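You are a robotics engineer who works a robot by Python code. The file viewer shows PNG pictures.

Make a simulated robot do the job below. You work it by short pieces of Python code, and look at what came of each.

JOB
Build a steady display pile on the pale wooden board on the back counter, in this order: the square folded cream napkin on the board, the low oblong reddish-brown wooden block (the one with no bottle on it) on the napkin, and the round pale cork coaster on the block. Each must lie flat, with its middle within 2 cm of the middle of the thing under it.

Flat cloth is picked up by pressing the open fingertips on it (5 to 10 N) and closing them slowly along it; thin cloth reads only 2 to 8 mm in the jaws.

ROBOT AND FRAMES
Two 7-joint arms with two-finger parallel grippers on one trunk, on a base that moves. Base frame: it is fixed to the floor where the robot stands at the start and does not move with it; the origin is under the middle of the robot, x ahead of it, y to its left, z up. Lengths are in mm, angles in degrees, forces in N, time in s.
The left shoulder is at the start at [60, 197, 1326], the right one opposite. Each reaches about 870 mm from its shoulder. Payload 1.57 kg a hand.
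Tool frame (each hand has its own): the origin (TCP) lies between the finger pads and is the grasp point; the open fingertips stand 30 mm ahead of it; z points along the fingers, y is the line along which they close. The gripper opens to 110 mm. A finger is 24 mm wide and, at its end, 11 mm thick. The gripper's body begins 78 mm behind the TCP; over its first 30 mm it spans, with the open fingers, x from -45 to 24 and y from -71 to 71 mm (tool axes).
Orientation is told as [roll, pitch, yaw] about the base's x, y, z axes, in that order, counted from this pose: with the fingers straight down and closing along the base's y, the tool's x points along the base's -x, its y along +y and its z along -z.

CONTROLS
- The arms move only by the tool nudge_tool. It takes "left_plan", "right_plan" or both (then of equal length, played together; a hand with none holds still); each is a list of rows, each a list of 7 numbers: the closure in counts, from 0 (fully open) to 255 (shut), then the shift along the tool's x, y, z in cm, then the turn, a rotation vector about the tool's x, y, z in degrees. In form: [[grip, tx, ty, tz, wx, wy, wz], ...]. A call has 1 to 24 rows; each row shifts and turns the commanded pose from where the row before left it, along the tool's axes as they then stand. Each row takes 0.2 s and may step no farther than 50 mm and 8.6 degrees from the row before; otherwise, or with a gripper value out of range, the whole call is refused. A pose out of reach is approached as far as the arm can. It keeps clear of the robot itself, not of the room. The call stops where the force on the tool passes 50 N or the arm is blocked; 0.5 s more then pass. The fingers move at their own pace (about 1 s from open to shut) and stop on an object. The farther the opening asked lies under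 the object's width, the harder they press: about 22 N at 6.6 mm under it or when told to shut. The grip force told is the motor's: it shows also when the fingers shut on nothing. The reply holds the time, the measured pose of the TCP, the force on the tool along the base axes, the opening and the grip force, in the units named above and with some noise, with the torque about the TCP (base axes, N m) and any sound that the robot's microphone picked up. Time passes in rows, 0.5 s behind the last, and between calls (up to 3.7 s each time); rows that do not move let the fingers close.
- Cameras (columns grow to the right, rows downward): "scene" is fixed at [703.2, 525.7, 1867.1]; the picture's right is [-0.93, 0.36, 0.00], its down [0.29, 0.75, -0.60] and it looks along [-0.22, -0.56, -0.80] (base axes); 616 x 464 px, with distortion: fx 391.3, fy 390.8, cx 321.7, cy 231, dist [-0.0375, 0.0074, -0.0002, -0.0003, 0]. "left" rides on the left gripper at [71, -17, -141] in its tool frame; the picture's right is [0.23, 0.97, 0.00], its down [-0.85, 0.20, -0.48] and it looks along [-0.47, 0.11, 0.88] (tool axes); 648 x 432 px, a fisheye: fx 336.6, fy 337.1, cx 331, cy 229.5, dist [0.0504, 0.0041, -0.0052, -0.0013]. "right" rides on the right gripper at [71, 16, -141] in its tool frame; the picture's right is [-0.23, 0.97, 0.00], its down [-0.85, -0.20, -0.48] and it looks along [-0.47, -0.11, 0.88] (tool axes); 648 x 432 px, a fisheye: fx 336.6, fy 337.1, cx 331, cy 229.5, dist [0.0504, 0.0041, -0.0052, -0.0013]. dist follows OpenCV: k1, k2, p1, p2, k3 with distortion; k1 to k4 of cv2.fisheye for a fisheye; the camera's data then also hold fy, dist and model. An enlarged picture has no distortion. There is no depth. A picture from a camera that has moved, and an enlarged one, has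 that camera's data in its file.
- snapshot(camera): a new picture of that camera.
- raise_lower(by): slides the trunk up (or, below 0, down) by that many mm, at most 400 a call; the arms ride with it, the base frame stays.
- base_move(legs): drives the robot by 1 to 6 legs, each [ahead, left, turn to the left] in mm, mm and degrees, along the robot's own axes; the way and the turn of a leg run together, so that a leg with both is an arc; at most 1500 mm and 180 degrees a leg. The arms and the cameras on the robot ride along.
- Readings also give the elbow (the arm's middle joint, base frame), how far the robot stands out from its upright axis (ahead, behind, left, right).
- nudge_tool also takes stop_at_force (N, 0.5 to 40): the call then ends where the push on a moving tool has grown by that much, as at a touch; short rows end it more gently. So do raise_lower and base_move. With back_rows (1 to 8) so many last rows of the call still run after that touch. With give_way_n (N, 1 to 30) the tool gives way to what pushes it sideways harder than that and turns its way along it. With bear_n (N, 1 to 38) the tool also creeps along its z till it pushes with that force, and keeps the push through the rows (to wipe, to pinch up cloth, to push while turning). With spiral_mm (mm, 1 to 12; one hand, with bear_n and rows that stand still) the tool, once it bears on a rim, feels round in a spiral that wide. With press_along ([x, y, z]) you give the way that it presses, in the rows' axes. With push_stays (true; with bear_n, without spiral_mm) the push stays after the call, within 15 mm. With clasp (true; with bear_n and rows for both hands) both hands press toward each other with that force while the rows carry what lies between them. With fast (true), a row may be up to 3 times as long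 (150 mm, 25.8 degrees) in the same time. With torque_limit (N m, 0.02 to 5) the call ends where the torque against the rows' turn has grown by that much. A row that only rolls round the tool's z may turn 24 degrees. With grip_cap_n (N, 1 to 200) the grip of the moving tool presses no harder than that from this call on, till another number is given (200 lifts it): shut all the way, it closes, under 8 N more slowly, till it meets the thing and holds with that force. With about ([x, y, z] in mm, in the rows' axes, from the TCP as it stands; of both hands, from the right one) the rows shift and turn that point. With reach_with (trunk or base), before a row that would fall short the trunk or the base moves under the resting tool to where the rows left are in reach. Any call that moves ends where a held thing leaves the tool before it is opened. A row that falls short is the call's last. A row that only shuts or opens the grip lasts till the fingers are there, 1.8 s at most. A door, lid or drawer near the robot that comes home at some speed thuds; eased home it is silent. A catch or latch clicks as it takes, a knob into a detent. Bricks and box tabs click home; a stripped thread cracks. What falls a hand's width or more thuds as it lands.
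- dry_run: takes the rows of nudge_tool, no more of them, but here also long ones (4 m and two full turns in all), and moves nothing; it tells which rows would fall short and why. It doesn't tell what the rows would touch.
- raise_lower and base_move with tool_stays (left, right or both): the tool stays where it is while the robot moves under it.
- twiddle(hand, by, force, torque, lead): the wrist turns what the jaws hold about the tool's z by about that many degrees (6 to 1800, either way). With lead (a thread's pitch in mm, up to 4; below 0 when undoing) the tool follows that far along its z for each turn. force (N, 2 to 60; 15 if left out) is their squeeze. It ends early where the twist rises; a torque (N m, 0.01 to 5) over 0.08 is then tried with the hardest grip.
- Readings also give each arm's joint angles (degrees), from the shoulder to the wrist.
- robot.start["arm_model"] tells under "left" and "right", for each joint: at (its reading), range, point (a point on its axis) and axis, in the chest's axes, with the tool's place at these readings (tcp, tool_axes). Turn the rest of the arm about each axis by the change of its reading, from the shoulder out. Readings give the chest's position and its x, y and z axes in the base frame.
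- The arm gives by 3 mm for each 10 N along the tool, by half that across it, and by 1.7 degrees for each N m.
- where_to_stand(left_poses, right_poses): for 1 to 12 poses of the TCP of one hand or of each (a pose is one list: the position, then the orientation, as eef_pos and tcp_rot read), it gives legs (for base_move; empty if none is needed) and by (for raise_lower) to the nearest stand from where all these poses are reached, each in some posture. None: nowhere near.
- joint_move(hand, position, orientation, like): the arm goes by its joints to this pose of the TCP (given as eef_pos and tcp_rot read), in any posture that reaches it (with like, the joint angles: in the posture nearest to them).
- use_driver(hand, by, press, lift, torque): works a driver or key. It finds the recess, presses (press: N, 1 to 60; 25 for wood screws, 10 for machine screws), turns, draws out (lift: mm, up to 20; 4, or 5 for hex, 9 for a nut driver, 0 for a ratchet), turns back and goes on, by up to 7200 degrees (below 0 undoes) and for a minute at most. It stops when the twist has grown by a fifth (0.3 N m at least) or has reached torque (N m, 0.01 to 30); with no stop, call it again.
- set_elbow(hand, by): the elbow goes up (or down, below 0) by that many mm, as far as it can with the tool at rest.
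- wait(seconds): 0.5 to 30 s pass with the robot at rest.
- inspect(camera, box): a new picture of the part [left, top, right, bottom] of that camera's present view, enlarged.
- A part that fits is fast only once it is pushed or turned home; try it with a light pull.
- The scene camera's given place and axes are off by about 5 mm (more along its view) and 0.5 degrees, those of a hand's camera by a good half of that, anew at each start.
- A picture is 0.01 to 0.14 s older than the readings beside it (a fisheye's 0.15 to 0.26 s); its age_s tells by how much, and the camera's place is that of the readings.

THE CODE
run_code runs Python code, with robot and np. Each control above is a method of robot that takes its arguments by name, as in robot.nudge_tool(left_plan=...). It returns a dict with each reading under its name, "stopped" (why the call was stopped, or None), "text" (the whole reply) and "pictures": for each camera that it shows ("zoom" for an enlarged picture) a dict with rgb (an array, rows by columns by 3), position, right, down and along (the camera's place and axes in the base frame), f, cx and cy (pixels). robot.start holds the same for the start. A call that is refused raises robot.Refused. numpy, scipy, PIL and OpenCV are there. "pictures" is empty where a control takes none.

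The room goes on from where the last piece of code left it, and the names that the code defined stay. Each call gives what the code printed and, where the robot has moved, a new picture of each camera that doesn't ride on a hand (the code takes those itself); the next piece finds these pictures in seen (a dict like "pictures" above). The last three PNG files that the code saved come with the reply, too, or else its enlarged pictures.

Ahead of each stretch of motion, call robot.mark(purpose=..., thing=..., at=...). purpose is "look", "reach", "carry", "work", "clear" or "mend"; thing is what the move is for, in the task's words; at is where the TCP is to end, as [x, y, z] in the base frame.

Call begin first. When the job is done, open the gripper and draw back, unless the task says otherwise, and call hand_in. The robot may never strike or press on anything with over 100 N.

Request:
begin()

```text
The code runs in /workdir/runs/start0.
clock: 0.0
left_eef_pos: [438.5, 292.9, 1262.3]
left_tcp_rot: [0.0, 0.1, 0.1]
left_contact_force: [0.5, -0.3, -0.3]
left_ft_torque: [0.01, -0.01, 0.03]
left_finger_gap: 110.1
left_gripper_force: 0.1
left_joint angles: [15.2, 11.9, 1.0, 106.3, -0.2, 61.8, -14.1]
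left_elbow: [154.3, 222.8, 1622.5]
right_eef_pos: [291.9, -342.5, 1201.9]
right_tcp_rot: [0.0, 0.1, 0.0]
right_contact_force: [-0.3, -1.0, -0.2]
right_ft_torque: [0.0, 0.01, -0.02]
right_finger_gap: 110.3
right_gripper_force: 0.1
right_joint angles: [7.6, -1.9, -24.3, 136.1, -1.1, 45.6, -31.2]
right_elbow: [77.8, -213.1, 1637.9]
trunk travel left (down, up): [-821.0, 169.0]
robot x, y, heading: [1.5, -2.4, -0.0]
stands out: [485.0, 290.0, 364.0, 414.0]
chest position: [2.0, 0.9, 1324.2]
chest axes: [[1.0, 0.0, -0.0014], [0.0, 1.0, 0.0001], [0.0014, -0.0001, 1.0]]
at 0 s; pictures: scene
```

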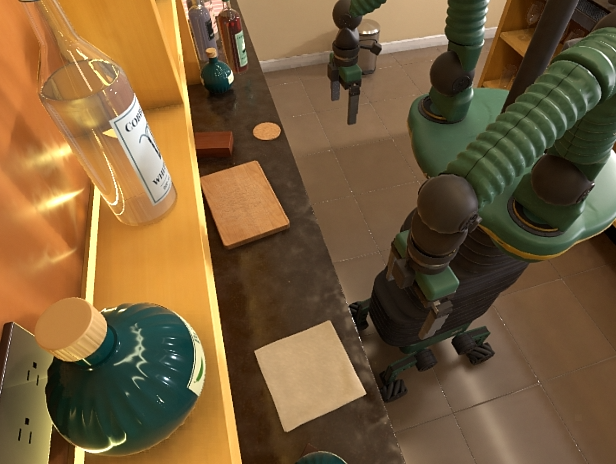

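```python
from PIL import Image
import cv2
print(robot.start.keys())
print(robot.start['arm_model'])
def save(p,name,scale=1):
    im=Image.fromarray(p['rgb'])
    if scale!=1: im=im.resize((int(im.width*scale),int(im.height*scale)),Image.LANCZOS)
    im.save(name)
S0=robot.snapshot(camera='scene')['pictures']['scene']
L0=robot.snapshot(camera='left')['pictures']['left']
R0=robot.snapshot(camera='right')['pictures']['right']
for p in (S0,L0,R0): print({k:v for k,v in p.items() if k!='rgb'})
save(S0,'s.png',2);save(L0,'l.png',2);save(R0,'r.png',2)
```

```text
dict_keys(['stopped', 'text', 'clock', 'left_eef_pos', 'left_tcp_rot', 'left_contact_force', 'left_ft_torque', 'left_finger_gap', 'left_gripper_force', 'left_joint angles', 'left_elbow', 'right_eef_pos', 'right_tcp_rot', 'right_contact_force', 'right_ft_torque', 'right_finger_gap', 'right_gripper_force', 'right_joint angles', 'right_elbow', 'trunk travel left (down, up)', 'robot x, y, heading', 'stands out', 'chest position', 'chest axes', 'pictures', 'arm_model'])
{'left': {'at': [15.2, 11.9, 0.97, 106.31, -0.23, 61.77, -14.14], 'range': [[-129.0, 129.0], [-18.0, 155.0], [-147.0, 147.0], [2.0, 147.0], [-164.0, 164.0], [-115.0, 115.0], [-172.0, 172.0]], 'point': [[58.2, 197.3, -99.0], [58.1, 197.3, 1.0], [76.5, 202.4, 92.2], [153.1, 222.7, 297.8], [254.0, 248.2, 282.4], [433.9, 293.5, 183.3], [434.0, 293.5, 113.3]], 'axis': [[-0.0014, 0.0001, 1.0], [-0.2622, 0.965, -0.0005], [-0.1975, -0.0541, -0.9788], [-0.2462, 0.9692, -0.0039], [-0.8553, -0.2153, 0.4713], [-0.2444, 0.9697, -0.0004], [-0.0019, 0.0, 1.0]], 'slides': [False, False, False, False, False, False, False], 'tcp': [434.3, 293.5, -59.7], 'tool_axes': [[-1.0, -0.0001, -0.0019], [-0.0001, 1.0, 0.0], [0.0019, 0.0, -1.0]]}, 'right': {'at': [7.59, -1.88, -24.32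, 136.07, -1.06, 45.64, -31.15], 'range': [[-129.0, 129.0], [-18.0, 155.0], [-147.0, 147.0], [2.0, 147.0], [-164.0, 164.0], [-115.0, 115.0], [-172.0, 172.0]], 'point': [[58.2, -197.1, -98.9], [58.1, -197.1, 1.1], [54.9, -196.6, 94.2], [77.6, -214.4, 312.6], [159.2, -264.5, 268.9], [288.2, -342.3, 122.0], [288.3, -342.3, 52.0]], 'axis': [[0.0014, -0.0001, -1.0], [0.1321, 0.9912, 0.0001], [-0.034, 0.0044, 0.9994], [0.5284, 0.8489, 0.0142], [0.6131, -0.3699, -0.6981], [0.5174, 0.8557, 0.0009], [0.0017, 0.0001, -1.0]], 'slides': [False, False, False, False, False, False, False], 'tcp': [288.6, -342.3, -121.0], 'tool_axes': [[-1.0, 0.0001, -0.0017], [0.0001, 1.0, 0.0001], [0.0017, 0.0001, -1.0]]}}
{'position': array([ 703.2,  525.7, 1867.1]), 'right': array([-0.9324,  0.3615,  0.    ]), 'down': array([ 0.2904,  0.7489, -0.5957]), 'along': array([-0.2154, -0.5554, -0.8032]), 'f': 391.3, 'cx': 321.7, 'cy': 231.0, 'fy': 390.8, 'dist': array([-0.0375,  0.0074, -0.0002, -0.0003,  0.    ]), 'model': 'radial', 'age_s': 0.098}
{'position': array([ 367.1,  275.7, 1404.4]), 'right': array([-0.2276,  0.9737,  0.0019]), 'down': array([0.8557, 0.1991, 0.4777]), 'along': array([ 0.4648,  0.1105, -0.8785]), 'f': 336.6, 'cx': 331.0, 'cy': 229.5, 'fy': 337.1, 'dist': array([ 0.0504,  0.0041, -0.0052, -0.0013]), 'model': 'fisheye', 'age_s': 0.206}
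{'position': array([ 221.8, -326. , 1342.3]), 'right': array([ 2.263e-01,  9.740e-01, -3.000e-04]), 'down': array([ 0.8564, -0.1988,  0.4765]), 'along': array([ 0.4641, -0.1082, -0.8792]), 'f': 336.6, 'cx': 331.0, 'cy': 229.5, 'fy': 337.1, 'dist': array([ 0.0504,  0.0041, -0.0052, -0.0013]), 'model': 'fisheye', 'age_s': 0.219}
at 0 s; pictures: s.png, l.png, r.png
```

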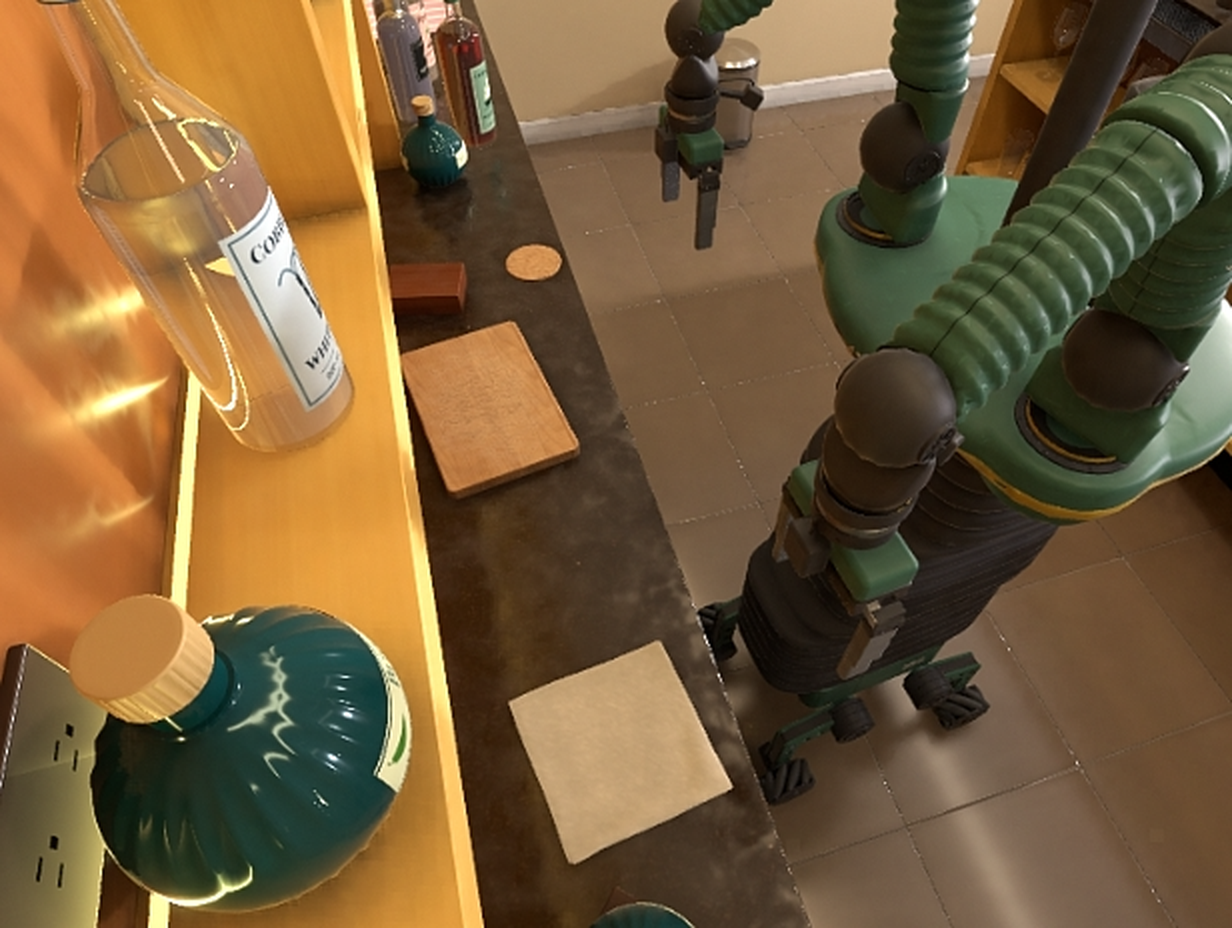

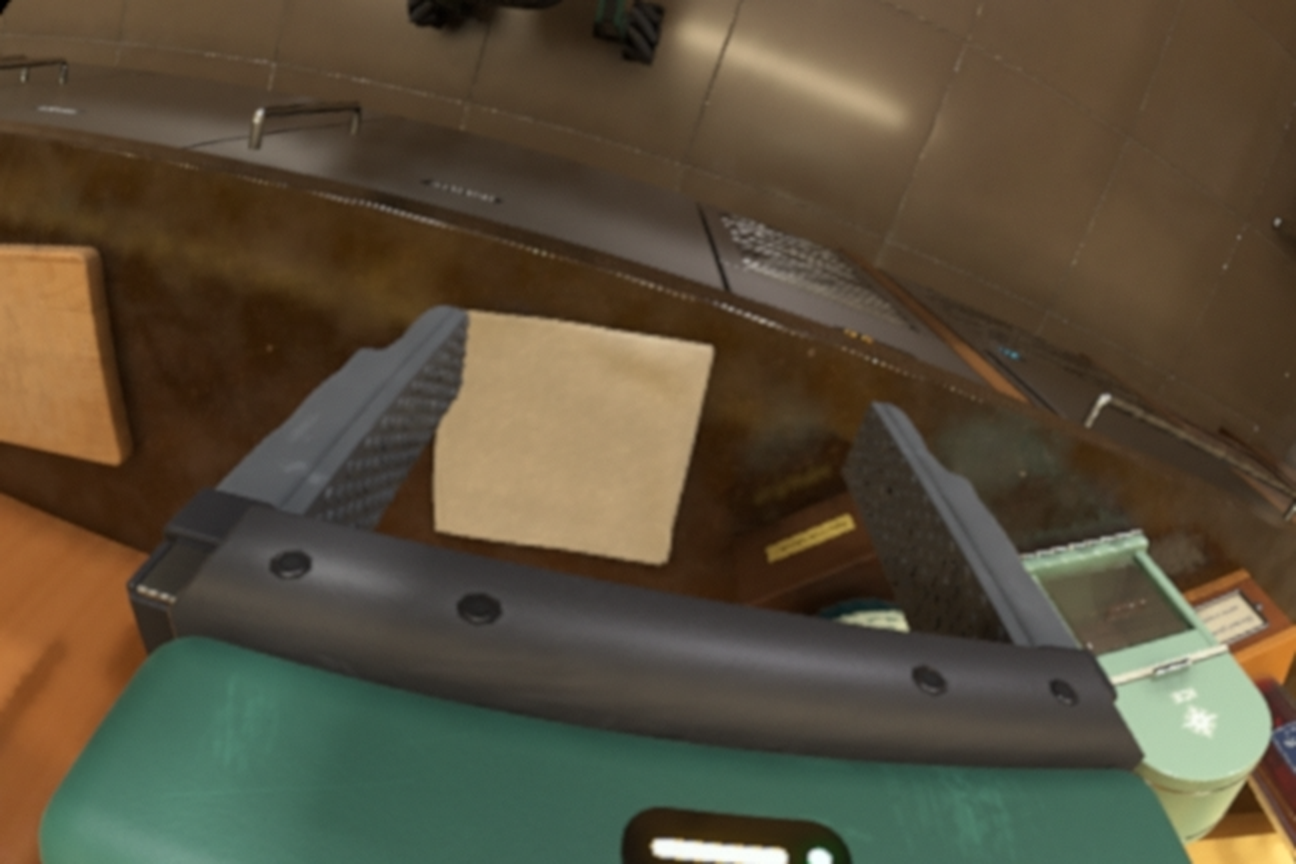

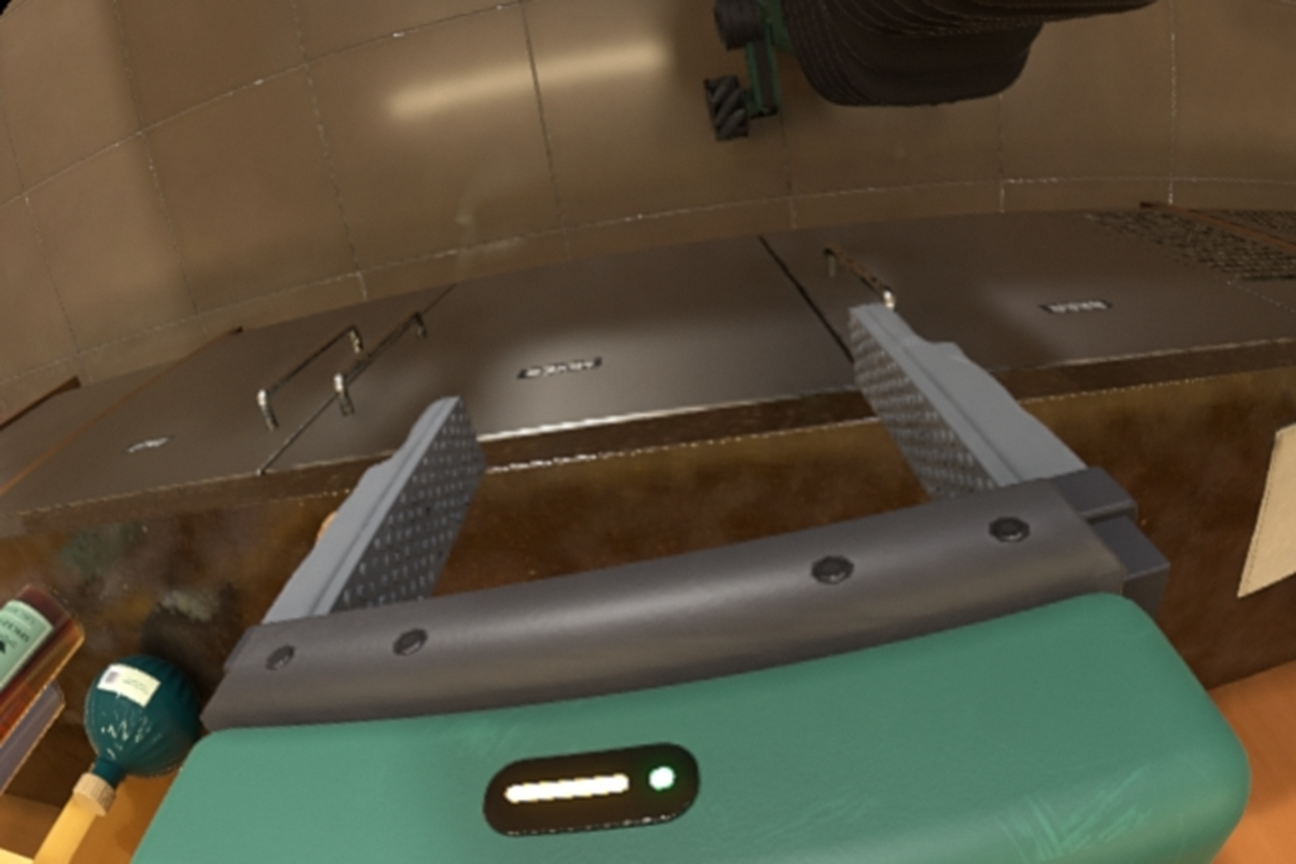

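```python
def ray(p,u,v):
    f=p['f'];fy=p.get('fy',f) or f
    K=np.array([[f,0,p['cx']],[0,fy,p['cy']],[0,0,1.]])
    pt=np.array([[[u,v]]],float)
    m=p.get('model')
    if m=='fisheye': x,y=cv2.fisheye.undistortPoints(pt,K,np.array(p['dist'],float))[0,0]
    elif m=='radial': x,y=cv2.undistortPoints(pt,K,np.array(p['dist'],float))[0,0]
    else: x,y=(u-p['cx'])/f,(v-p['cy'])/fy
    d=x*np.array(p['right'])+y*np.array(p['down'])+np.array(p['along'])
    return np.array(p['position'],float),d/np.linalg.norm(d)
def onz(p,u,v,z):
    o,d=ray(p,u,v); return o+d*(z-o[2])/d[2]
def tri(*rays):
    A=np.zeros((3,3));b=np.zeros(3)
    for o,d in rays:
        M=np.eye(3)-np.outer(d,d);A+=M;b+=M@o
    X=np.linalg.solve(A,b)
    return X,[float(np.linalg.norm(np.cross(X-o,d))) for o,d in rays]
def proj(p,X):
    X=np.atleast_2d(np.array(X,float))-p['position']
    C=np.stack([X@p['right'],X@p['down'],X@p['along']],1)
    f=p['f'];fy=p.get('fy',f) or f
    K=np.array([[f,0,p['cx']],[0,fy,p['cy']],[0,0,1.]])
    m=p.get('model')
    if m=='fisheye': return cv2.fisheye.projectPoints(C[:,None,:],np.zeros(3),np.zeros(3),K,np.array(p['dist'],float))[0][:,0]
    return cv2.projectPoints(C,np.zeros(3),np.zeros(3),K,np.array(p['dist'],float) if m=='radial' else None)[0][:,0]
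def zoom(cam,box,name):
    p=robot.inspect(camera=cam,box=box)['pictures']['zoom']; save(p,name); return p
Zn=zoom('scene',[240,305,385,445],'zn.png')
Zb=zoom('scene',[180,110,310,260],'zb.png')
Zl=zoom('left',[195,130,380,300],'zl.png')
for p in (Zn,Zb,Zl): print(p['rgb'].shape,{k:v for k,v in p.items() if k!='rgb'})
```

```text
(462, 616, 3) {'position': array([ 703.2,  525.7, 1867.1]), 'right': array([-0.9324,  0.3615,  0.    ]), 'down': array([ 0.2904,  0.7489, -0.5957]), 'along': array([-0.2154, -0.5554, -0.8032]), 'f': 1266.4, 'cx': 337.9, 'cy': -240.2, 'age_s': 0.098}
(462, 616, 3) {'position': array([ 703.2,  525.7, 1867.1]), 'right': array([-0.9324,  0.3615,  0.    ]), 'down': array([ 0.2904,  0.7489, -0.5957]), 'along': array([-0.2154, -0.5554, -0.8032]), 'f': 1194.4, 'cx': 543.8, 'cy': 372.7, 'age_s': 0.098}
(648, 648, 3) {'position': array([ 367.1,  275.7, 1404.4]), 'right': array([-0.2276,  0.9737,  0.0019]), 'down': array([0.8557, 0.1991, 0.4777]), 'along': array([ 0.4648,  0.1105, -0.8785]), 'f': 1107.2, 'cx': 481.7, 'cy': 376.8, 'age_s': 0.206}
at 0 s; pictures: zn.png, zb.png, zl.png
```

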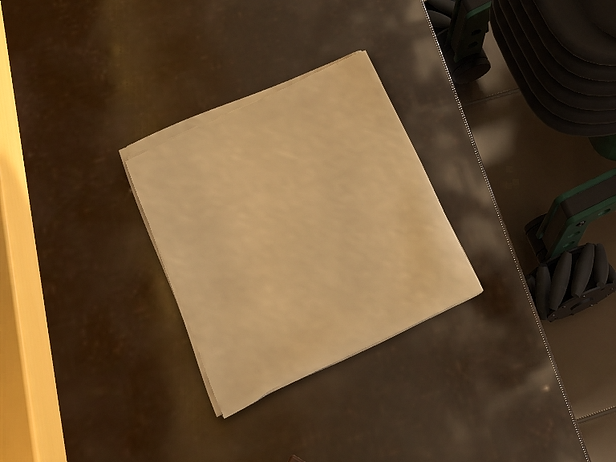

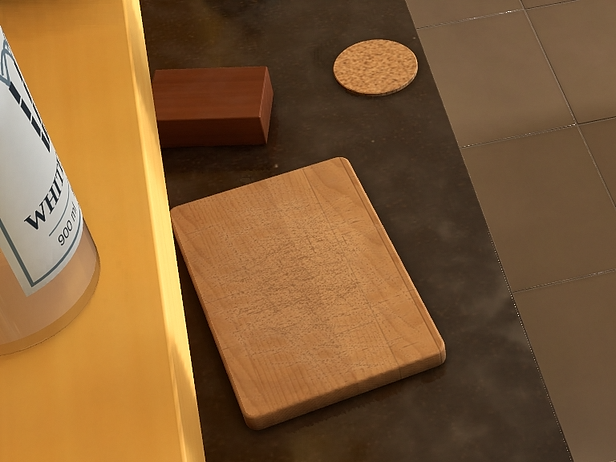

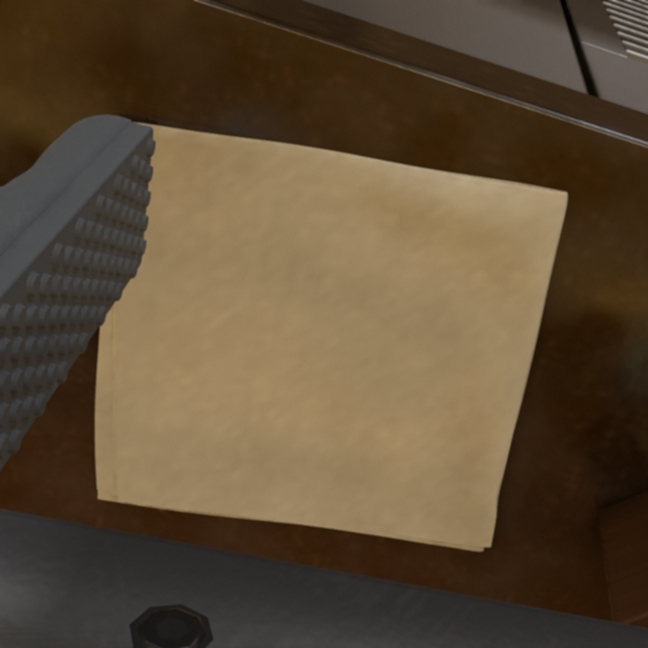

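```python
for a,b in [((483,291),(568,192)),((224,417),(491,547)),((120,150),(98,499))]:
    print(tri(ray(Zn,*a),ray(Zl,*b)))
Zl2=zoom('left',[0,100,140,260],'zl2.png')
Zc=zoom('scene',[180,105,290,175],'zc.png')
Zr=zoom('right',[508,150,648,360],'zr.png')
```

```text
(array([521.72777319, 349.63818217, 923.91644367]), [3.5262805551139738, 3.5262805551141807])
(array([717.9705956 , 360.83242256, 931.51637475]), [3.009613761224643, 3.009613761224612])
(array([736.07027503, 157.09532239, 926.60520766]), [0.10807134148916027, 0.10807134148921037])
at 0 s; pictures: zl2.png, zc.png, zr.png
```

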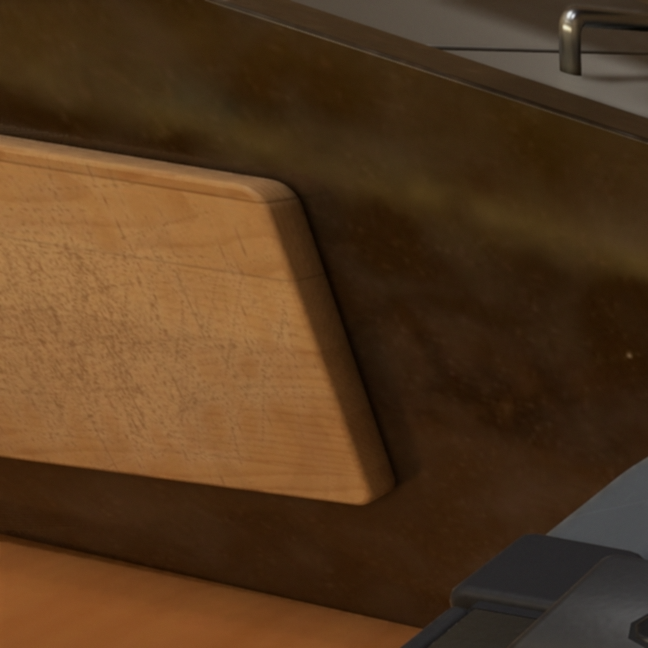

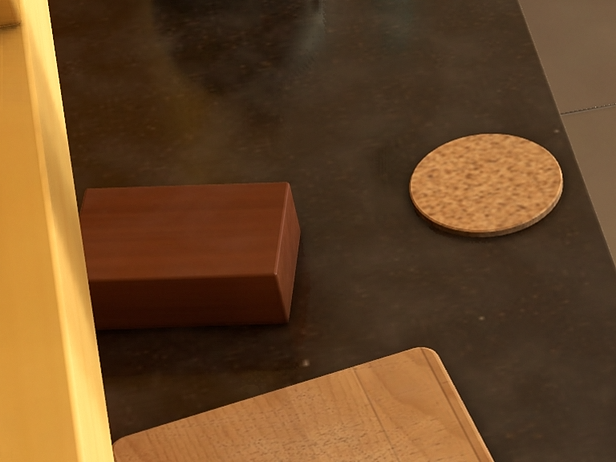

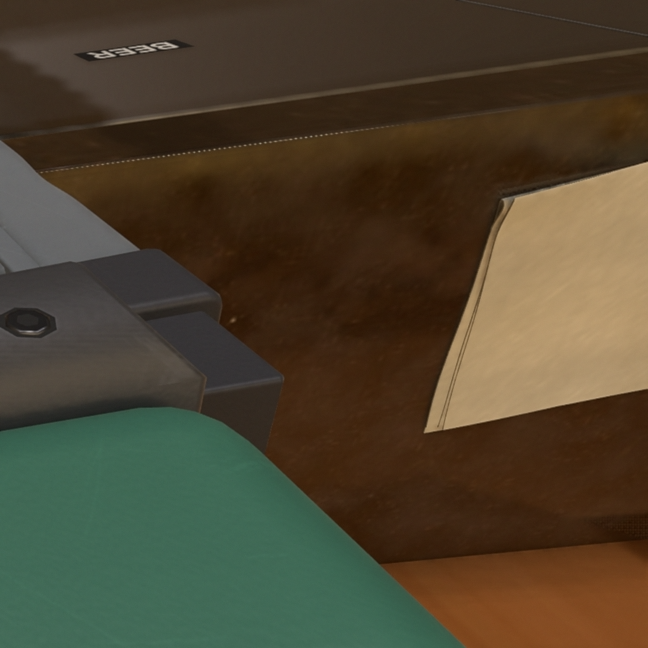

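```python
np.set_printoptions(precision=1,suppress=True)
print(tri(ray(Zn,120,150),ray(Zl,98,499),ray(Zr,424,433)))
print(tri(ray(Zn,364,51),ray(Zr,503,199)))
print('board corners',tri(ray(Zb,441,353),ray(Zl2,270,200)),tri(ray(Zb,247,421),ray(Zl2,367,503)))
for z in (922,927):
    print('nap',z,[onz(Zn,*a,z) for a in [(483,291),(224,417),(120,150),(364,51)]])
    print('napL',z,[onz(Zl,*a,z) for a in [(568,192),(491,547),(98,499)]])
for z in (940,945):
    print('board',[onz(Zb,*a,z) for a in [(443,353),(246,423),(168,208),(343,154)]])
print('block bottom',[onz(Zc,*a,923) for a in [(289,322),(300,230),(96,329)]])
for z in (955,965,975,985):
    print('block top',[onz(Zc,*a,z) for a in [(276,275),(289,182),(87,188),(89,281)]])
print('coaster',[onz(Zc,*a,930) for a in [(410,185),(563,181),(487,133),(483,232),(486,183)]])
print('counter edge',[onz(S0,*a,923) for a in [(261,70),(313,215),(400,455)]])
Za=zoom('scene',[0,0,300,250],'za.png')
Zd=zoom('scene',[260,400,400,464],'zd.png')
Ze=zoom('left',[0,200,200,432],'ze.png')
```

```text
(array([730.9, 161.9, 936.6]), [4.918698801704521, 3.2599990868650686, 4.3956067318241])
(array([534.2, 156. , 937.4]), [3.5985657057379226, 3.5985657057379696])
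board corners (array([ 537.6, -180. ,  939.1]), [4.43231435150224, 4.43231435150203]) (array([ 733.4, -166.5,  944.2]), [5.104234751077468, 5.104234751077309])
nap 922 [array([523.3, 346.3, 922. ]), array([719.5, 356.4, 922. ]), array([736.3, 155.2, 922. ]), array([534.5, 148. , 922. ])]
napL 922 [array([520.3, 352.8, 922. ]), array([723.3, 365.2, 922. ]), array([739.6, 156.1, 922. ])]
nap 927 [array([524.3, 347.3, 927. ]), array([719.4, 357.3, 927. ]), array([736.1, 157.1, 927. ]), array([535.4, 150. , 927. ])]
napL 927 [array([518.7, 352. , 927. ]), array([719.6, 364.2, 927. ]), array([735.7, 157.3, 927. ])]
board [array([ 537.8, -173.4,  940. ]), array([ 736. , -161.5,  940. ]), array([ 752. , -467.4,  940. ]), array([ 553.8, -480.4,  940. ])]
board [array([ 538.7, -169.6,  945. ]), array([ 735.8, -157.8,  945. ]), array([ 751.7, -462.1,  945. ]), array([ 554.7, -475. ,  945. ])]
block bottom [array([ 627.7, -547.9,  923. ]), array([ 600.6, -631.3,  923. ]), array([ 742.6, -585.6,  923. ])]
block top [array([ 627.9, -556.1,  955. ]), array([ 599.7, -640.6,  955. ]), array([ 722.5, -681.8,  955. ]), array([ 737.4, -592.6,  955. ])]
block top [array([ 628.7, -544.3,  965. ]), array([ 600.8, -627.8,  965. ]), array([ 722.3, -668.6,  965. ]), array([ 737. , -580.4,  965. ])]
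block top [array([ 629.6, -532.4,  975. ]), array([ 601.9, -615. ,  975. ]), array([ 722.1, -655.3,  975. ]), array([ 736.6, -568.1,  975. ])]
block top [array([ 630.4, -520.5,  985. ]), array([ 603.1, -602.2,  985. ]), array([ 721.8, -642.1,  985. ]), array([ 736.2, -555.9,  985. ])]
coaster [array([ 522.7, -640.5,  930. ]), array([ 426.8, -607.7,  930. ]), array([ 459.7, -674.2,  930. ]), array([ 490.8, -577.8,  930. ]), array([ 475.1, -624.3,  930. ])]
counter edge [array([  380.2, -1040.3,   923. ]), array([ 452.8, -194.5,  923. ]), array([509.4, 487.2, 923. ])]
at 0 s; pictures: za.png, zd.png, ze.png
```

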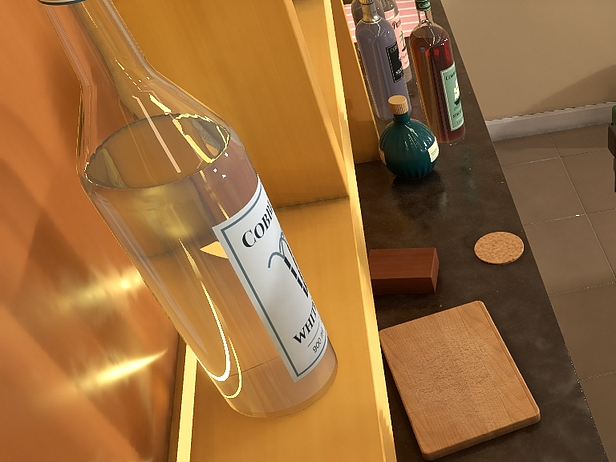

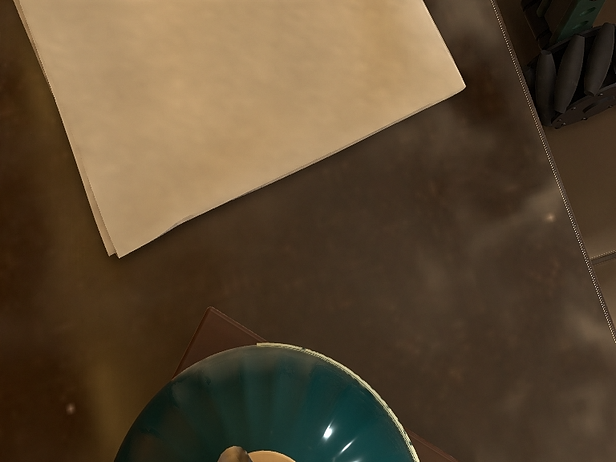

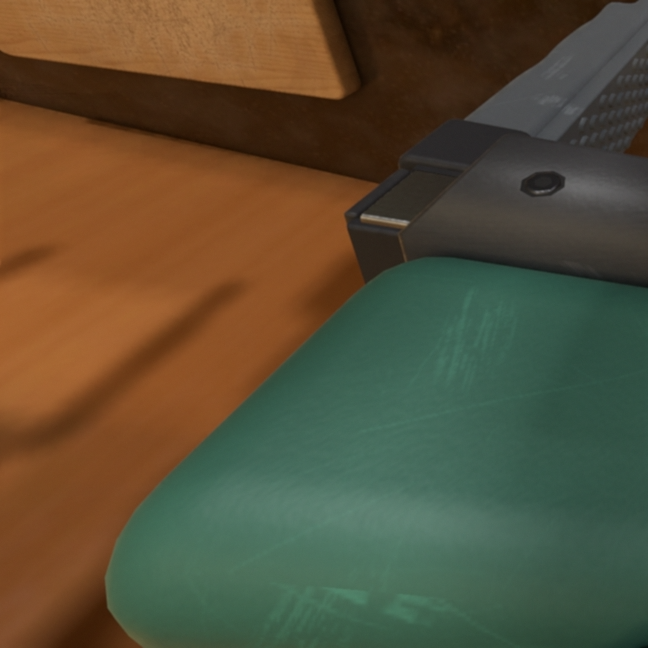

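```python
w=[onz(Ze,0,98,923),onz(Ze,375,180,923),onz(Zr,385,563,923),onz(Zr,640,540,923)]
k=0.0846
for a in w: print(a,a[0]-k*a[1])
def onu(p,u,v,U):
    o,d=ray(p,u,v);n=np.array([1,-k,0]);return o+d*(U-o@n)/(d@n)
for U in (850,870,890):
    b=[onu(S0,*a,U) for a in [(93,190),(88,270),(75,455)]]
    z=np.mean([x[2] for x in b])
    f=[onz(S0,*a,z) for a in [(188,103),(204,200),(241,460)]]
    print(U,b,f,[x[0]-k*x[1] for x in f])
Zf=zoom('right',[0,260,200,432],'zf.png')
Zg=zoom('left',[360,200,648,432],'zg.png')
Zh=zoom('scene',[330,130,560,360],'zh.png')
```

```text
[ 832.5 -542.6  923. ] 878.4257006445602
[ 859.4 -181.9  923. ] 874.7937464688206
[899.7 191.9 923. ] 883.4984051239239
[916.6 392.5 923. ] 883.4316245075195
850 [array([ 858.1,   95.3, 1491.8]), array([ 868.6,  220.1, 1489.2]), array([ 884.9,  412. , 1491.3])] [array([ 709.3,  -49.5, 1490.7]), array([ 724.5,  165.1, 1490.7]), array([ 752.7,  465.2, 1490.7])] [np.float64(713.4524145765766), np.float64(710.5772639793965), np.float64(713.2928057917215)]
870 [array([ 874.3,   50.3, 1452.6]), array([ 885.9,  188.1, 1449.6]), array([ 903.8,  400.1, 1452. ])] [array([ 709.9, -109.6, 1451.4]), array([ 726.8,  127.4, 1451.4]), array([ 757.8,  458.9, 1451.4])] [np.float64(719.174736651823), np.float64(715.9989547832483), np.float64(718.9984388657157)]
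890 [array([ 890.4,    5.2, 1413.3]), array([ 903.2,  156.1, 1410.1]), array([ 922.8,  388.2, 1412.7])] [array([ 710.5, -169.8, 1412. ]), array([ 729. ,   89.7, 1412. ]), array([ 763. ,  452.6, 1412. ])] [np.float64(724.8970587270694), np.float64(721.4206455871001), np.float64(724.7040719397097)]
at 0 s; pictures: zf.png, zg.png, zh.png
```

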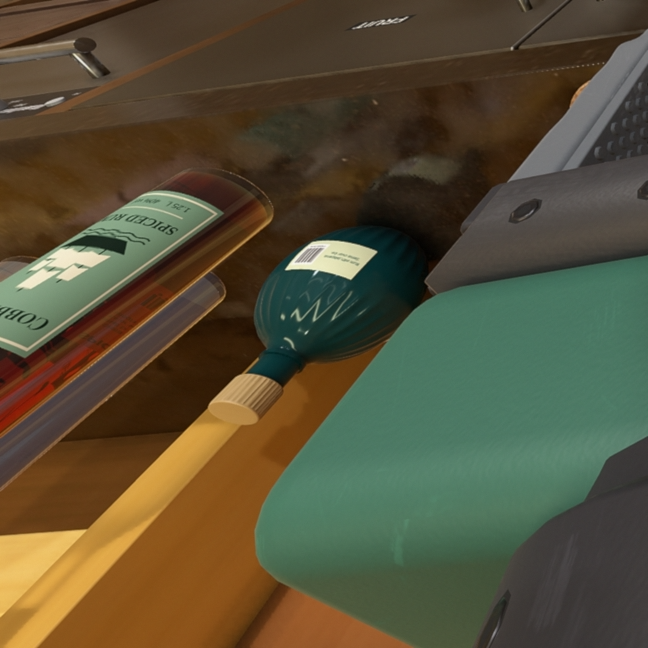

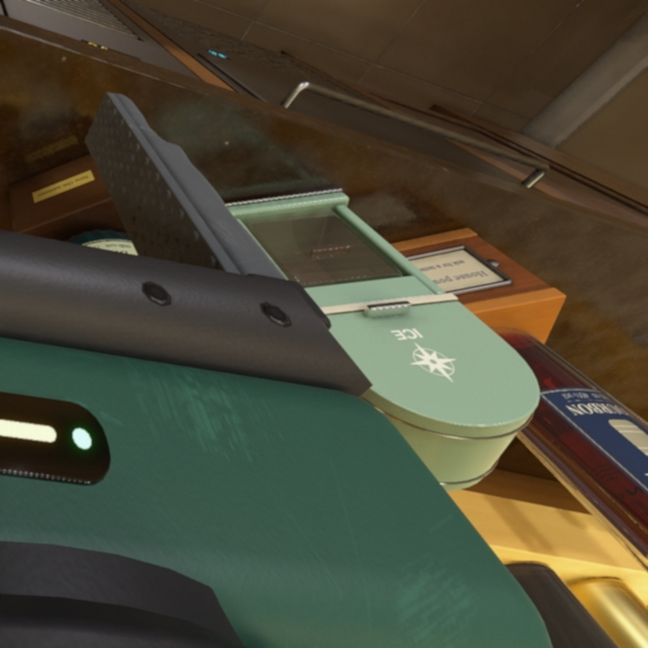

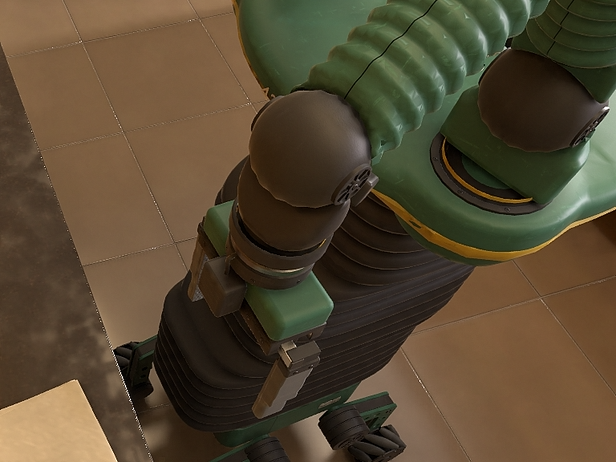

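```python
print('wheel FL',onz(S0,381,390,50),onz(S0,393,385,50),'FR',onz(S0,352,315,50),'wheel L0',onz(L0,322,31,50),'R0',onz(R0,365,69,50))
print('body front',onz(R0,440,52,300),onz(R0,440,52,200))
print('chest',[onz(S0,*a,1200) for a in [(408,120),(425,175),(540,260)]])
print('handle',tri(ray(L0,128,56),ray(R0,445,147)),tri(ray(L0,179,52),ray(R0,414,125)))
print('toe',onz(R0,500,90,0),onz(R0,285,114,0))
print('bottle',onz(S0,217,80,980),onz(S0,236,68,930))
r=robot.where_to_stand(left_poses=[[632,200,955,0,0,3],[648,-375,975,0,0,3],[648,-330,1050,0,0,3]],right_poses=[[675,-610,960,0,0,-18],[675,-610,1050,0,0,-18],[645,-319,985,0,0,3],[475,-624,955,0,0,0],[645,-319,1060,0,0,3]])
print(r)
```

```text
wheel FL [289.  190.4  50. ] [229.  190.5  50. ] FR [ 263.9 -188.3   50. ] wheel L0 [267.1 220.5  50. ] R0 [ 280.9 -212.3   50. ]
body front [257.8   0.3 300. ] [261.2  31.6 200. ]
chest [array([ 171.2, -200.2, 1200. ]), array([ 234.5,   -1.7, 1200. ]), array([ 136.8,  293.6, 1200. ])]
handle (array([ 421.7, -146.8,  723.7]), [0.2600113886596742, 0.26001138865967516]) (array([ 423.4, -147.1,  460.2]), [7.248769447194432, 7.248769447194373])
toe [452.9 333.1   0. ] [ 383.9 -551.     0. ]
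bottle [ 583.5 -940.9  980. ] [  479.9 -1084.6   930. ]
{'stopped': None, 'text': 'legs: [[150.0, -300.0, 0.0]]\nby: -100.0', 'legs': [[150.0, -300.0, 0.0]], 'by': -100.0, 'pictures': {}}
at 0 s; pictures: scene
```

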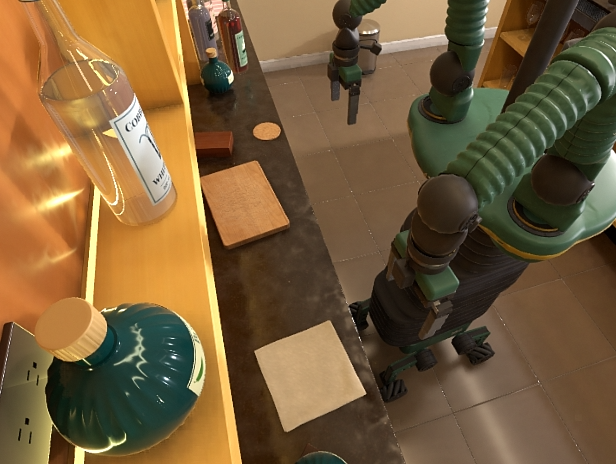

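```python
robot.mark(purpose='reach',thing='square folded cream napkin',at=[535,-35,1262])
r=robot.base_move(legs=[[76,-286,-4.8]])
print(r['text'])
L1=robot.snapshot(camera='left')['pictures']['left']
R1=robot.snapshot(camera='right')['pictures']['right']
save(L1,'l.png',2);save(R1,'r.png',2)
```

```text
clock: 2.7
left_eef_pos: [525.1, -42.1, 1262.9]
left_tcp_rot: [0.1, 0.1, -5.5]
left_contact_force: [0.2, -0.1, -0.5]
left_ft_torque: [0.03, -0.04, 0.02]
left_finger_gap: 110.1
left_gripper_force: 0.1
left_joint angles: [15.1, 11.9, 1.0, 106.2, -0.3, 61.9, -14.0]
left_elbow: [237.3, -80.6, 1620.1]
right_eef_pos: [320.3, -660.3, 1200.9]
right_tcp_rot: [0.1, 0.1, -5.4]
right_contact_force: [0.1, 0.3, 0.3]
right_ft_torque: [0.03, -0.01, 0.02]
right_finger_gap: 110.3
right_gripper_force: 0.1
right_joint angles: [7.6, -1.8, -24.4, 136.0, -1.0, 45.7, -31.3]
right_elbow: [122.1, -511.6, 1636.3]
trunk travel left (down, up): [-821.0, 169.0]
robot x, y, heading: [61.5, -291.6, -5.2]
stands out: [485.0, 323.0, 362.0, 416.0]
chest position: [63.6, -292.3, 1324.4]
chest axes: [[0.9956, -0.094, -0.0014], [0.094, 0.9956, 0.0014], [0.0013, -0.0015, 1.0]]
at 3 s; pictures: scene, l.png, r.png
```

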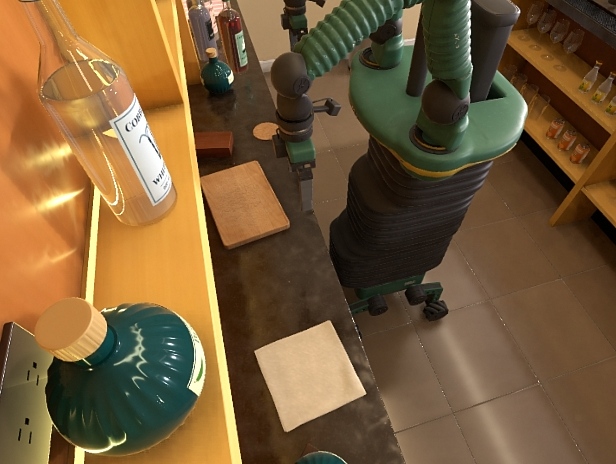

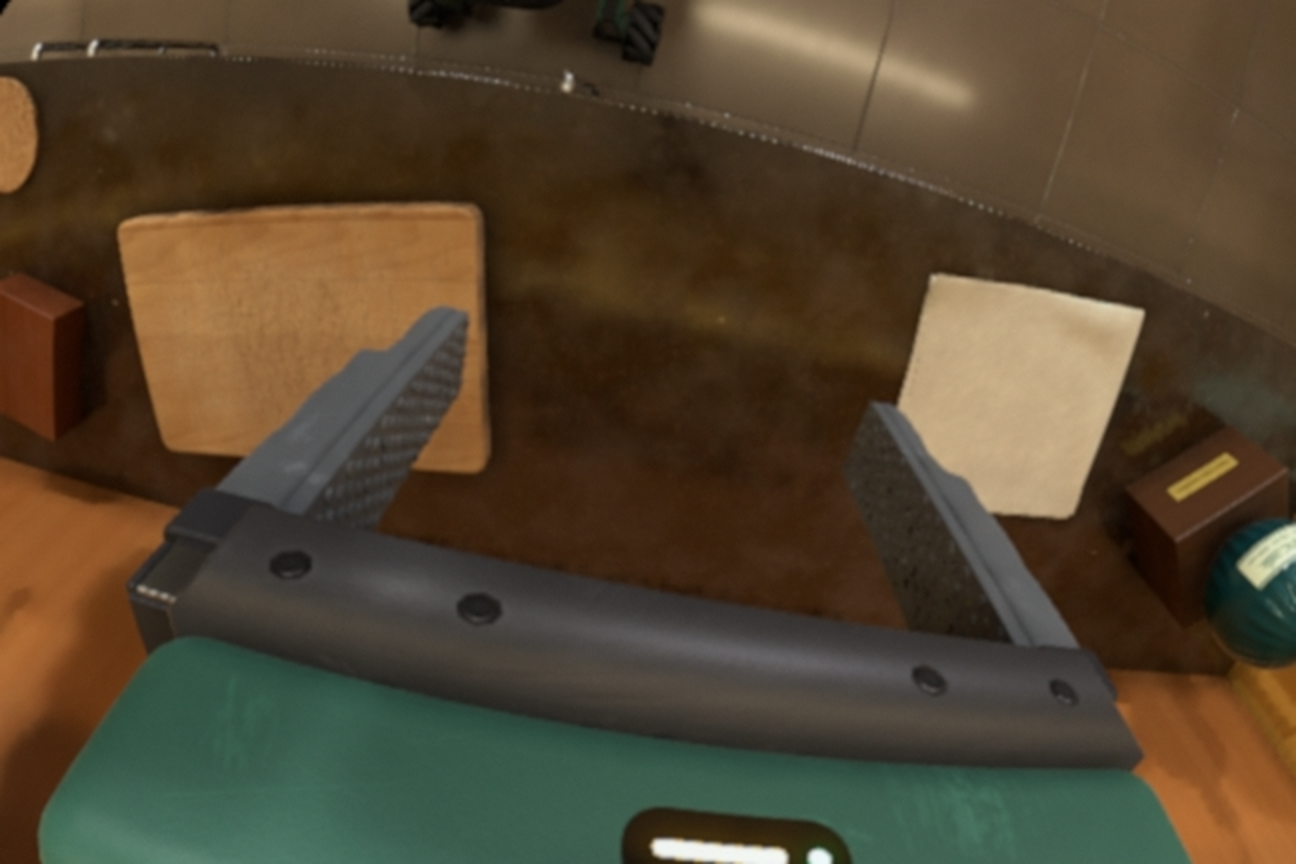

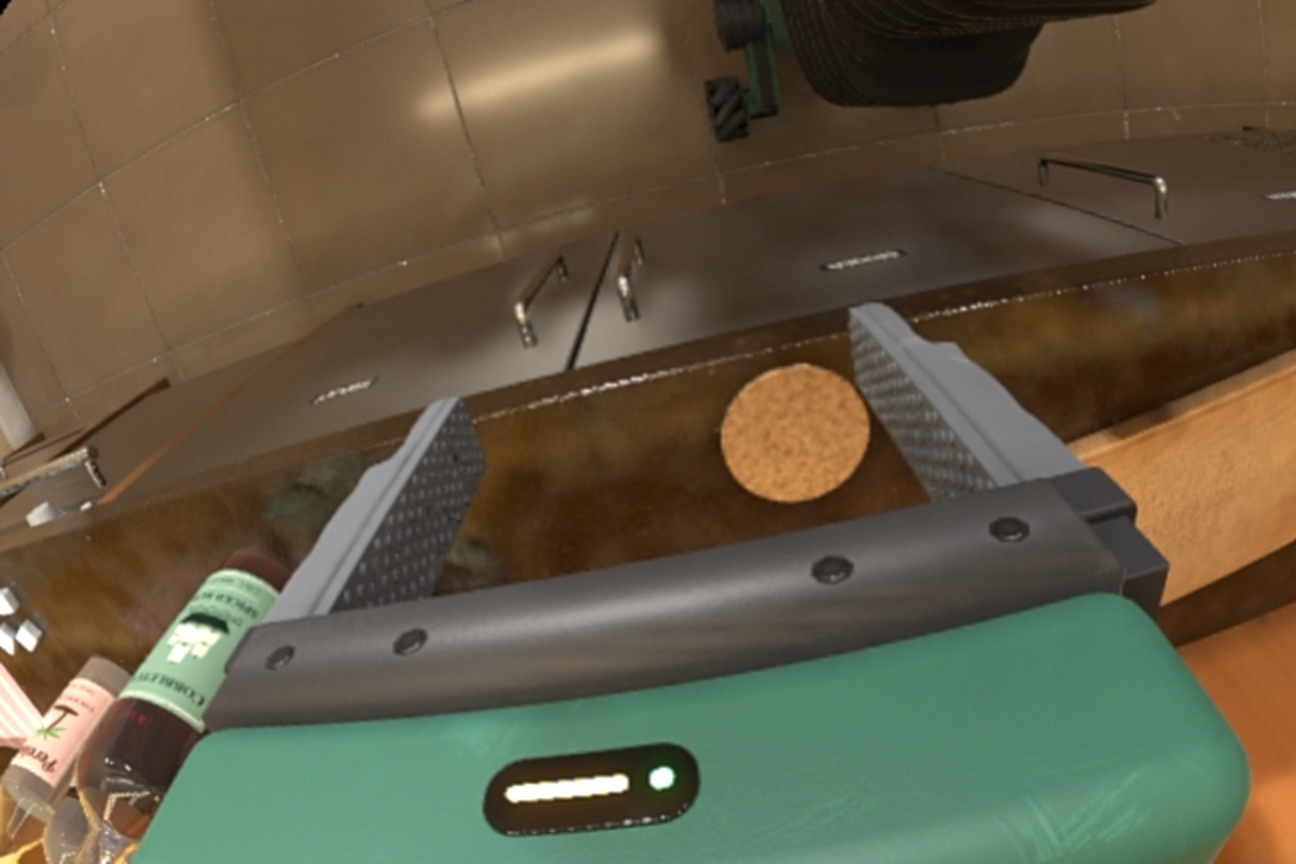

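```python
last=r
Z1b=zoom('left',[50,80,260,260],'a.png')
Z1n=zoom('left',[435,120,585,275],'b.png')
Z1k=zoom('left',[0,125,100,230],'c.png')
```

```text
at 3 s; pictures: a.png, b.png, c.png
```

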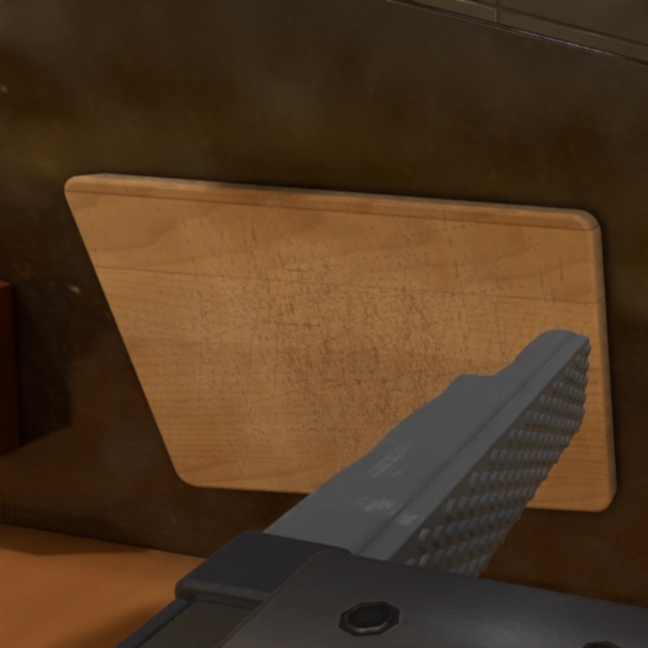

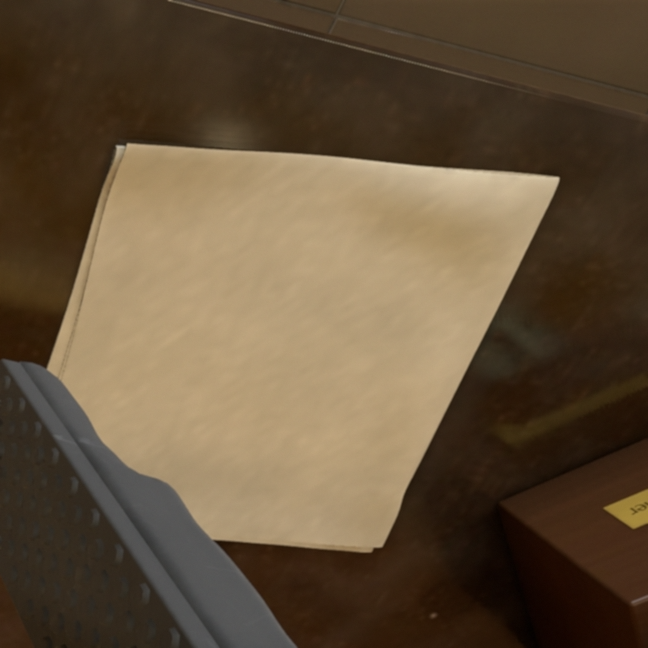

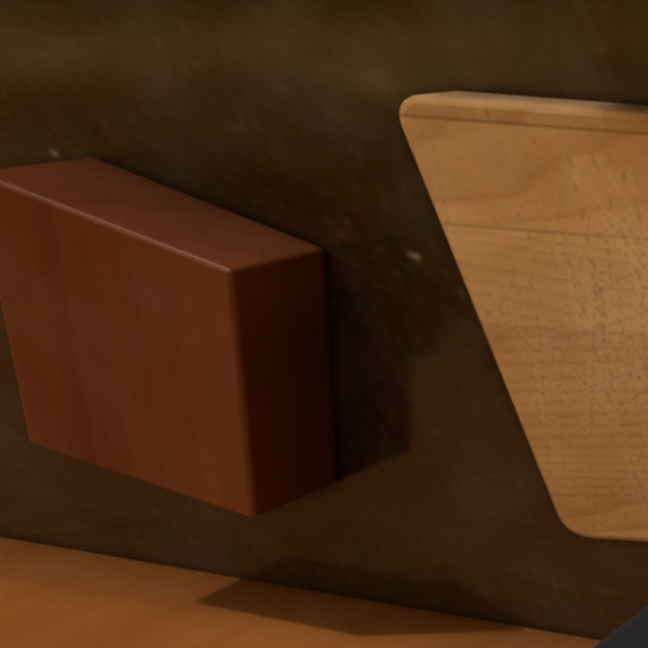

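```python
print('nap',tri(ray(Z1n,559,177),ray(Zl,568,192)),tri(ray(Z1n,383,547),ray(Zl,491,547)),tri(ray(Z1n,117,146),ray(Zr,503,199),ray(Zn,362,50)))
print('speck',tri(ray(L1,722/2,319/2),ray(Zl2,630,355)),tri(ray(L1,722/2,319/2),ray(Zl2,630,355),ray(Zr,233,320)))
print('speck2',tri(ray(Z1k,413,256),ray(Zc,305,363)))
for z in (925,930):print('nap',[onz(Z1n,*a,z) for a in [(559,177),(383,547),(117,146),(48,368)]])
for z in (940,945):print('board',[onz(Z1b,*a,z) for a in [(597,224),(612,514),(183,485),(61,186)]])
print('blk',tri(ray(Z1k,231,271),ray(Zc,276,275)),tri(ray(Z1k,325,250),ray(Zc,289,322)),tri(ray(Z1k,30,441),ray(Zc,87,188)))
from scipy.spatial.transform import Rotation as Rot, Slerp
from scipy.interpolate import PchipInterpolator
R00=np.diag([-1.,1,-1])
def Rm(rpy): return Rot.from_euler('xyz',rpy,degrees=True).as_matrix()@R00
def g(mm): return float(np.clip(255*(1-mm/110),0,255))
def rows_from(p0,R0_,poses,grips):
    rows=[];p=np.array(p0,float);R=R0_
    for (q,Q),gr in zip(poses,grips):
        t=R.T@(np.array(q)-p)/10; w=Rot.from_matrix(R.T@Q).as_rotvec(degrees=True)
        rows.append([float(gr),*map(float,t),*map(float,w)]);p=np.array(q,float);R=Q
    return rows
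def path(hand,wps,rpy,n,grip,start=None,ease=True):
    p0,r0=start if start else (last[hand+'_eef_pos'],last[hand+'_tcp_rot'])
    P=np.array([p0]+list(wps),float);s=np.r_[0,np.cumsum(np.linalg.norm(np.diff(P,axis=0),axis=1))];s/=s[-1]
    f=PchipInterpolator(s,P);t=np.arange(1,n+1)/n
    if ease: t=t-0.75*np.sin(2*np.pi*t)/(2*np.pi)
    sl=Slerp([0,1],Rot.from_matrix([Rm(r0),Rm(rpy)]))
    poses=[(f(x),sl(min(x,1)).as_matrix()) for x in t]
    grips=[grip]*n if np.isscalar(grip) else grip
    return rows_from(p0,Rm(r0),poses,grips)
def dry(hand,poses):
    return robot.dry_run(**{hand+'_plan':rows_from(last[hand+'_eef_pos'],Rm(last[hand+'_tcp_rot']),[(p[:3],Rm(p[3:])) for p in poses],[0]*len(poses))})['text']
def go(hand,rows,**kw):
    global last
    last=robot.nudge_tool(**{hand+'_plan':rows},**kw)
    print('stopped',last['stopped'],{k:v for k,v in last.items() if k.startswith(hand) or k in('clock','chest position')})
    ex=[l for l in last['text'].splitlines() if not l.startswith(('left_','right_','clock','trunk','robot x','stands','chest'))]
    if ex: print(ex)
    return last
print(dry('left',[[632,200,1000,0,0,3],[632,200,950,0,0,3],[636,100,1040,0,0,3],[645,-250,1040,0,0,3],[648,-400,970,0,0,3]]))
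print(dry('right',[[600,-600,1080,0,0,-18],[675,-610,1030,0,0,-18],[675,-610,962,0,0,-18],[675,-610,1030,0,0,-18],[645,-319,1030,0,0,3],[645,-319,985,0,0,3],[475,-624,955,0,0,0],[645,-319,1060,0,0,3]]))
```

```text
nap (array([511.8, 348.6, 948.1]), [0.1582051448489208, 0.15820514484878956]) (array([704.2, 360.4, 948.4]), [0.36088379172442386, 0.3608837917241745]) (array([531.7, 155.8, 938. ]), [5.653832355906797, 1.6872117105755262, 7.280416689345355])
speck (array([583.6,   9.1, 942.8]), [0.7802520857173073, 0.780252085717176]) (array([584.3,   8.6, 941.7]), [1.2400862032735631, 0.5800143623897568, 0.8138602028347237])
speck2 (array([ 625.8, -532.9,  903.5]), [2.4986282722284523, 2.4986282722287716])
nap [array([514.7, 368.8, 925. ]), array([717.6, 381.9, 925. ]), array([528.4, 163.4, 925. ]), array([638.3, 166.1, 925. ])]
nap [array([514. , 364.4, 930. ]), array([714.8, 377.3, 930. ]), array([527.6, 161.2, 930. ]), array([636.3, 163.8, 930. ])]
board [array([ 529. , -167.5,  940. ]), array([ 736.3, -156.3,  940. ]), array([ 753.6, -471. ,  940. ]), array([ 550.7, -487.6,  940. ])]
board [array([ 528.2, -166.3,  945. ]), array([ 733.2, -155.2,  945. ]), array([ 750.4, -466.5,  945. ]), array([ 549.6, -482.9,  945. ])]
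blk (array([ 627.4, -568.6,  949.4]), [3.80960144288552, 3.80960144288592]) (array([ 626.7, -568.3,  908.6]), [2.716300816917738, 2.7163008169179603]) (array([ 722. , -686.3,  957.4]), [4.6140895604605205, 4.614089560460451])
every row is in reach
every row is in reach
at 3 s; pictures: scene
```

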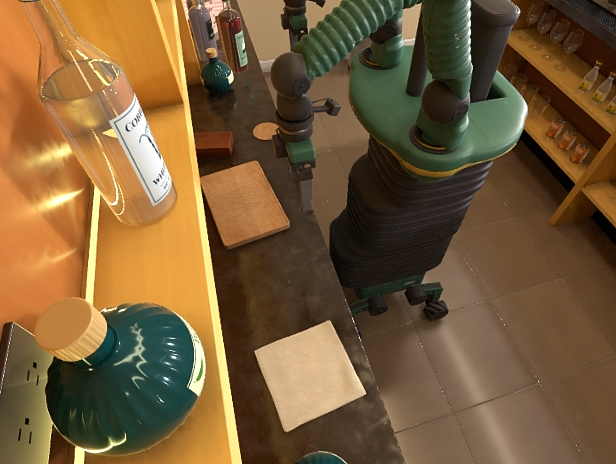

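```python
robot.mark(purpose='reach',thing='square folded cream napkin',at=[621,209,975])
go('left',path('left',[[595,150,1130],[621,209,1020]],[0,0,3],14,g(62)))
L2=robot.snapshot(camera='left')['pictures']['left'];save(L2,'l.png',2)
```

```text
stopped None {'clock': 5.9, 'left_eef_pos': [621.5, 212.8, 1019.0], 'left_tcp_rot': [-0.1, 0.1, 3.0], 'left_contact_force': [0.1, -0.2, -0.2], 'left_ft_torque': [0.04, 0.02, -0.02], 'left_finger_gap': 62.4, 'left_gripper_force': 0.0, 'left_joint angles': [36.4, 66.6, -4.1, 59.2, 4.6, 54.2, -32.2], 'left_elbow': [394.9, 56.5, 1414.3], "left joints allow a turn about the tool's z of": [160.0, -230.0], 'chest position': [64.4, -288.8, 1325.3]}
["left joints allow a turn about the tool's z of: [160.0, -230.0]"]
at 6 s; pictures: scene, l.png
```

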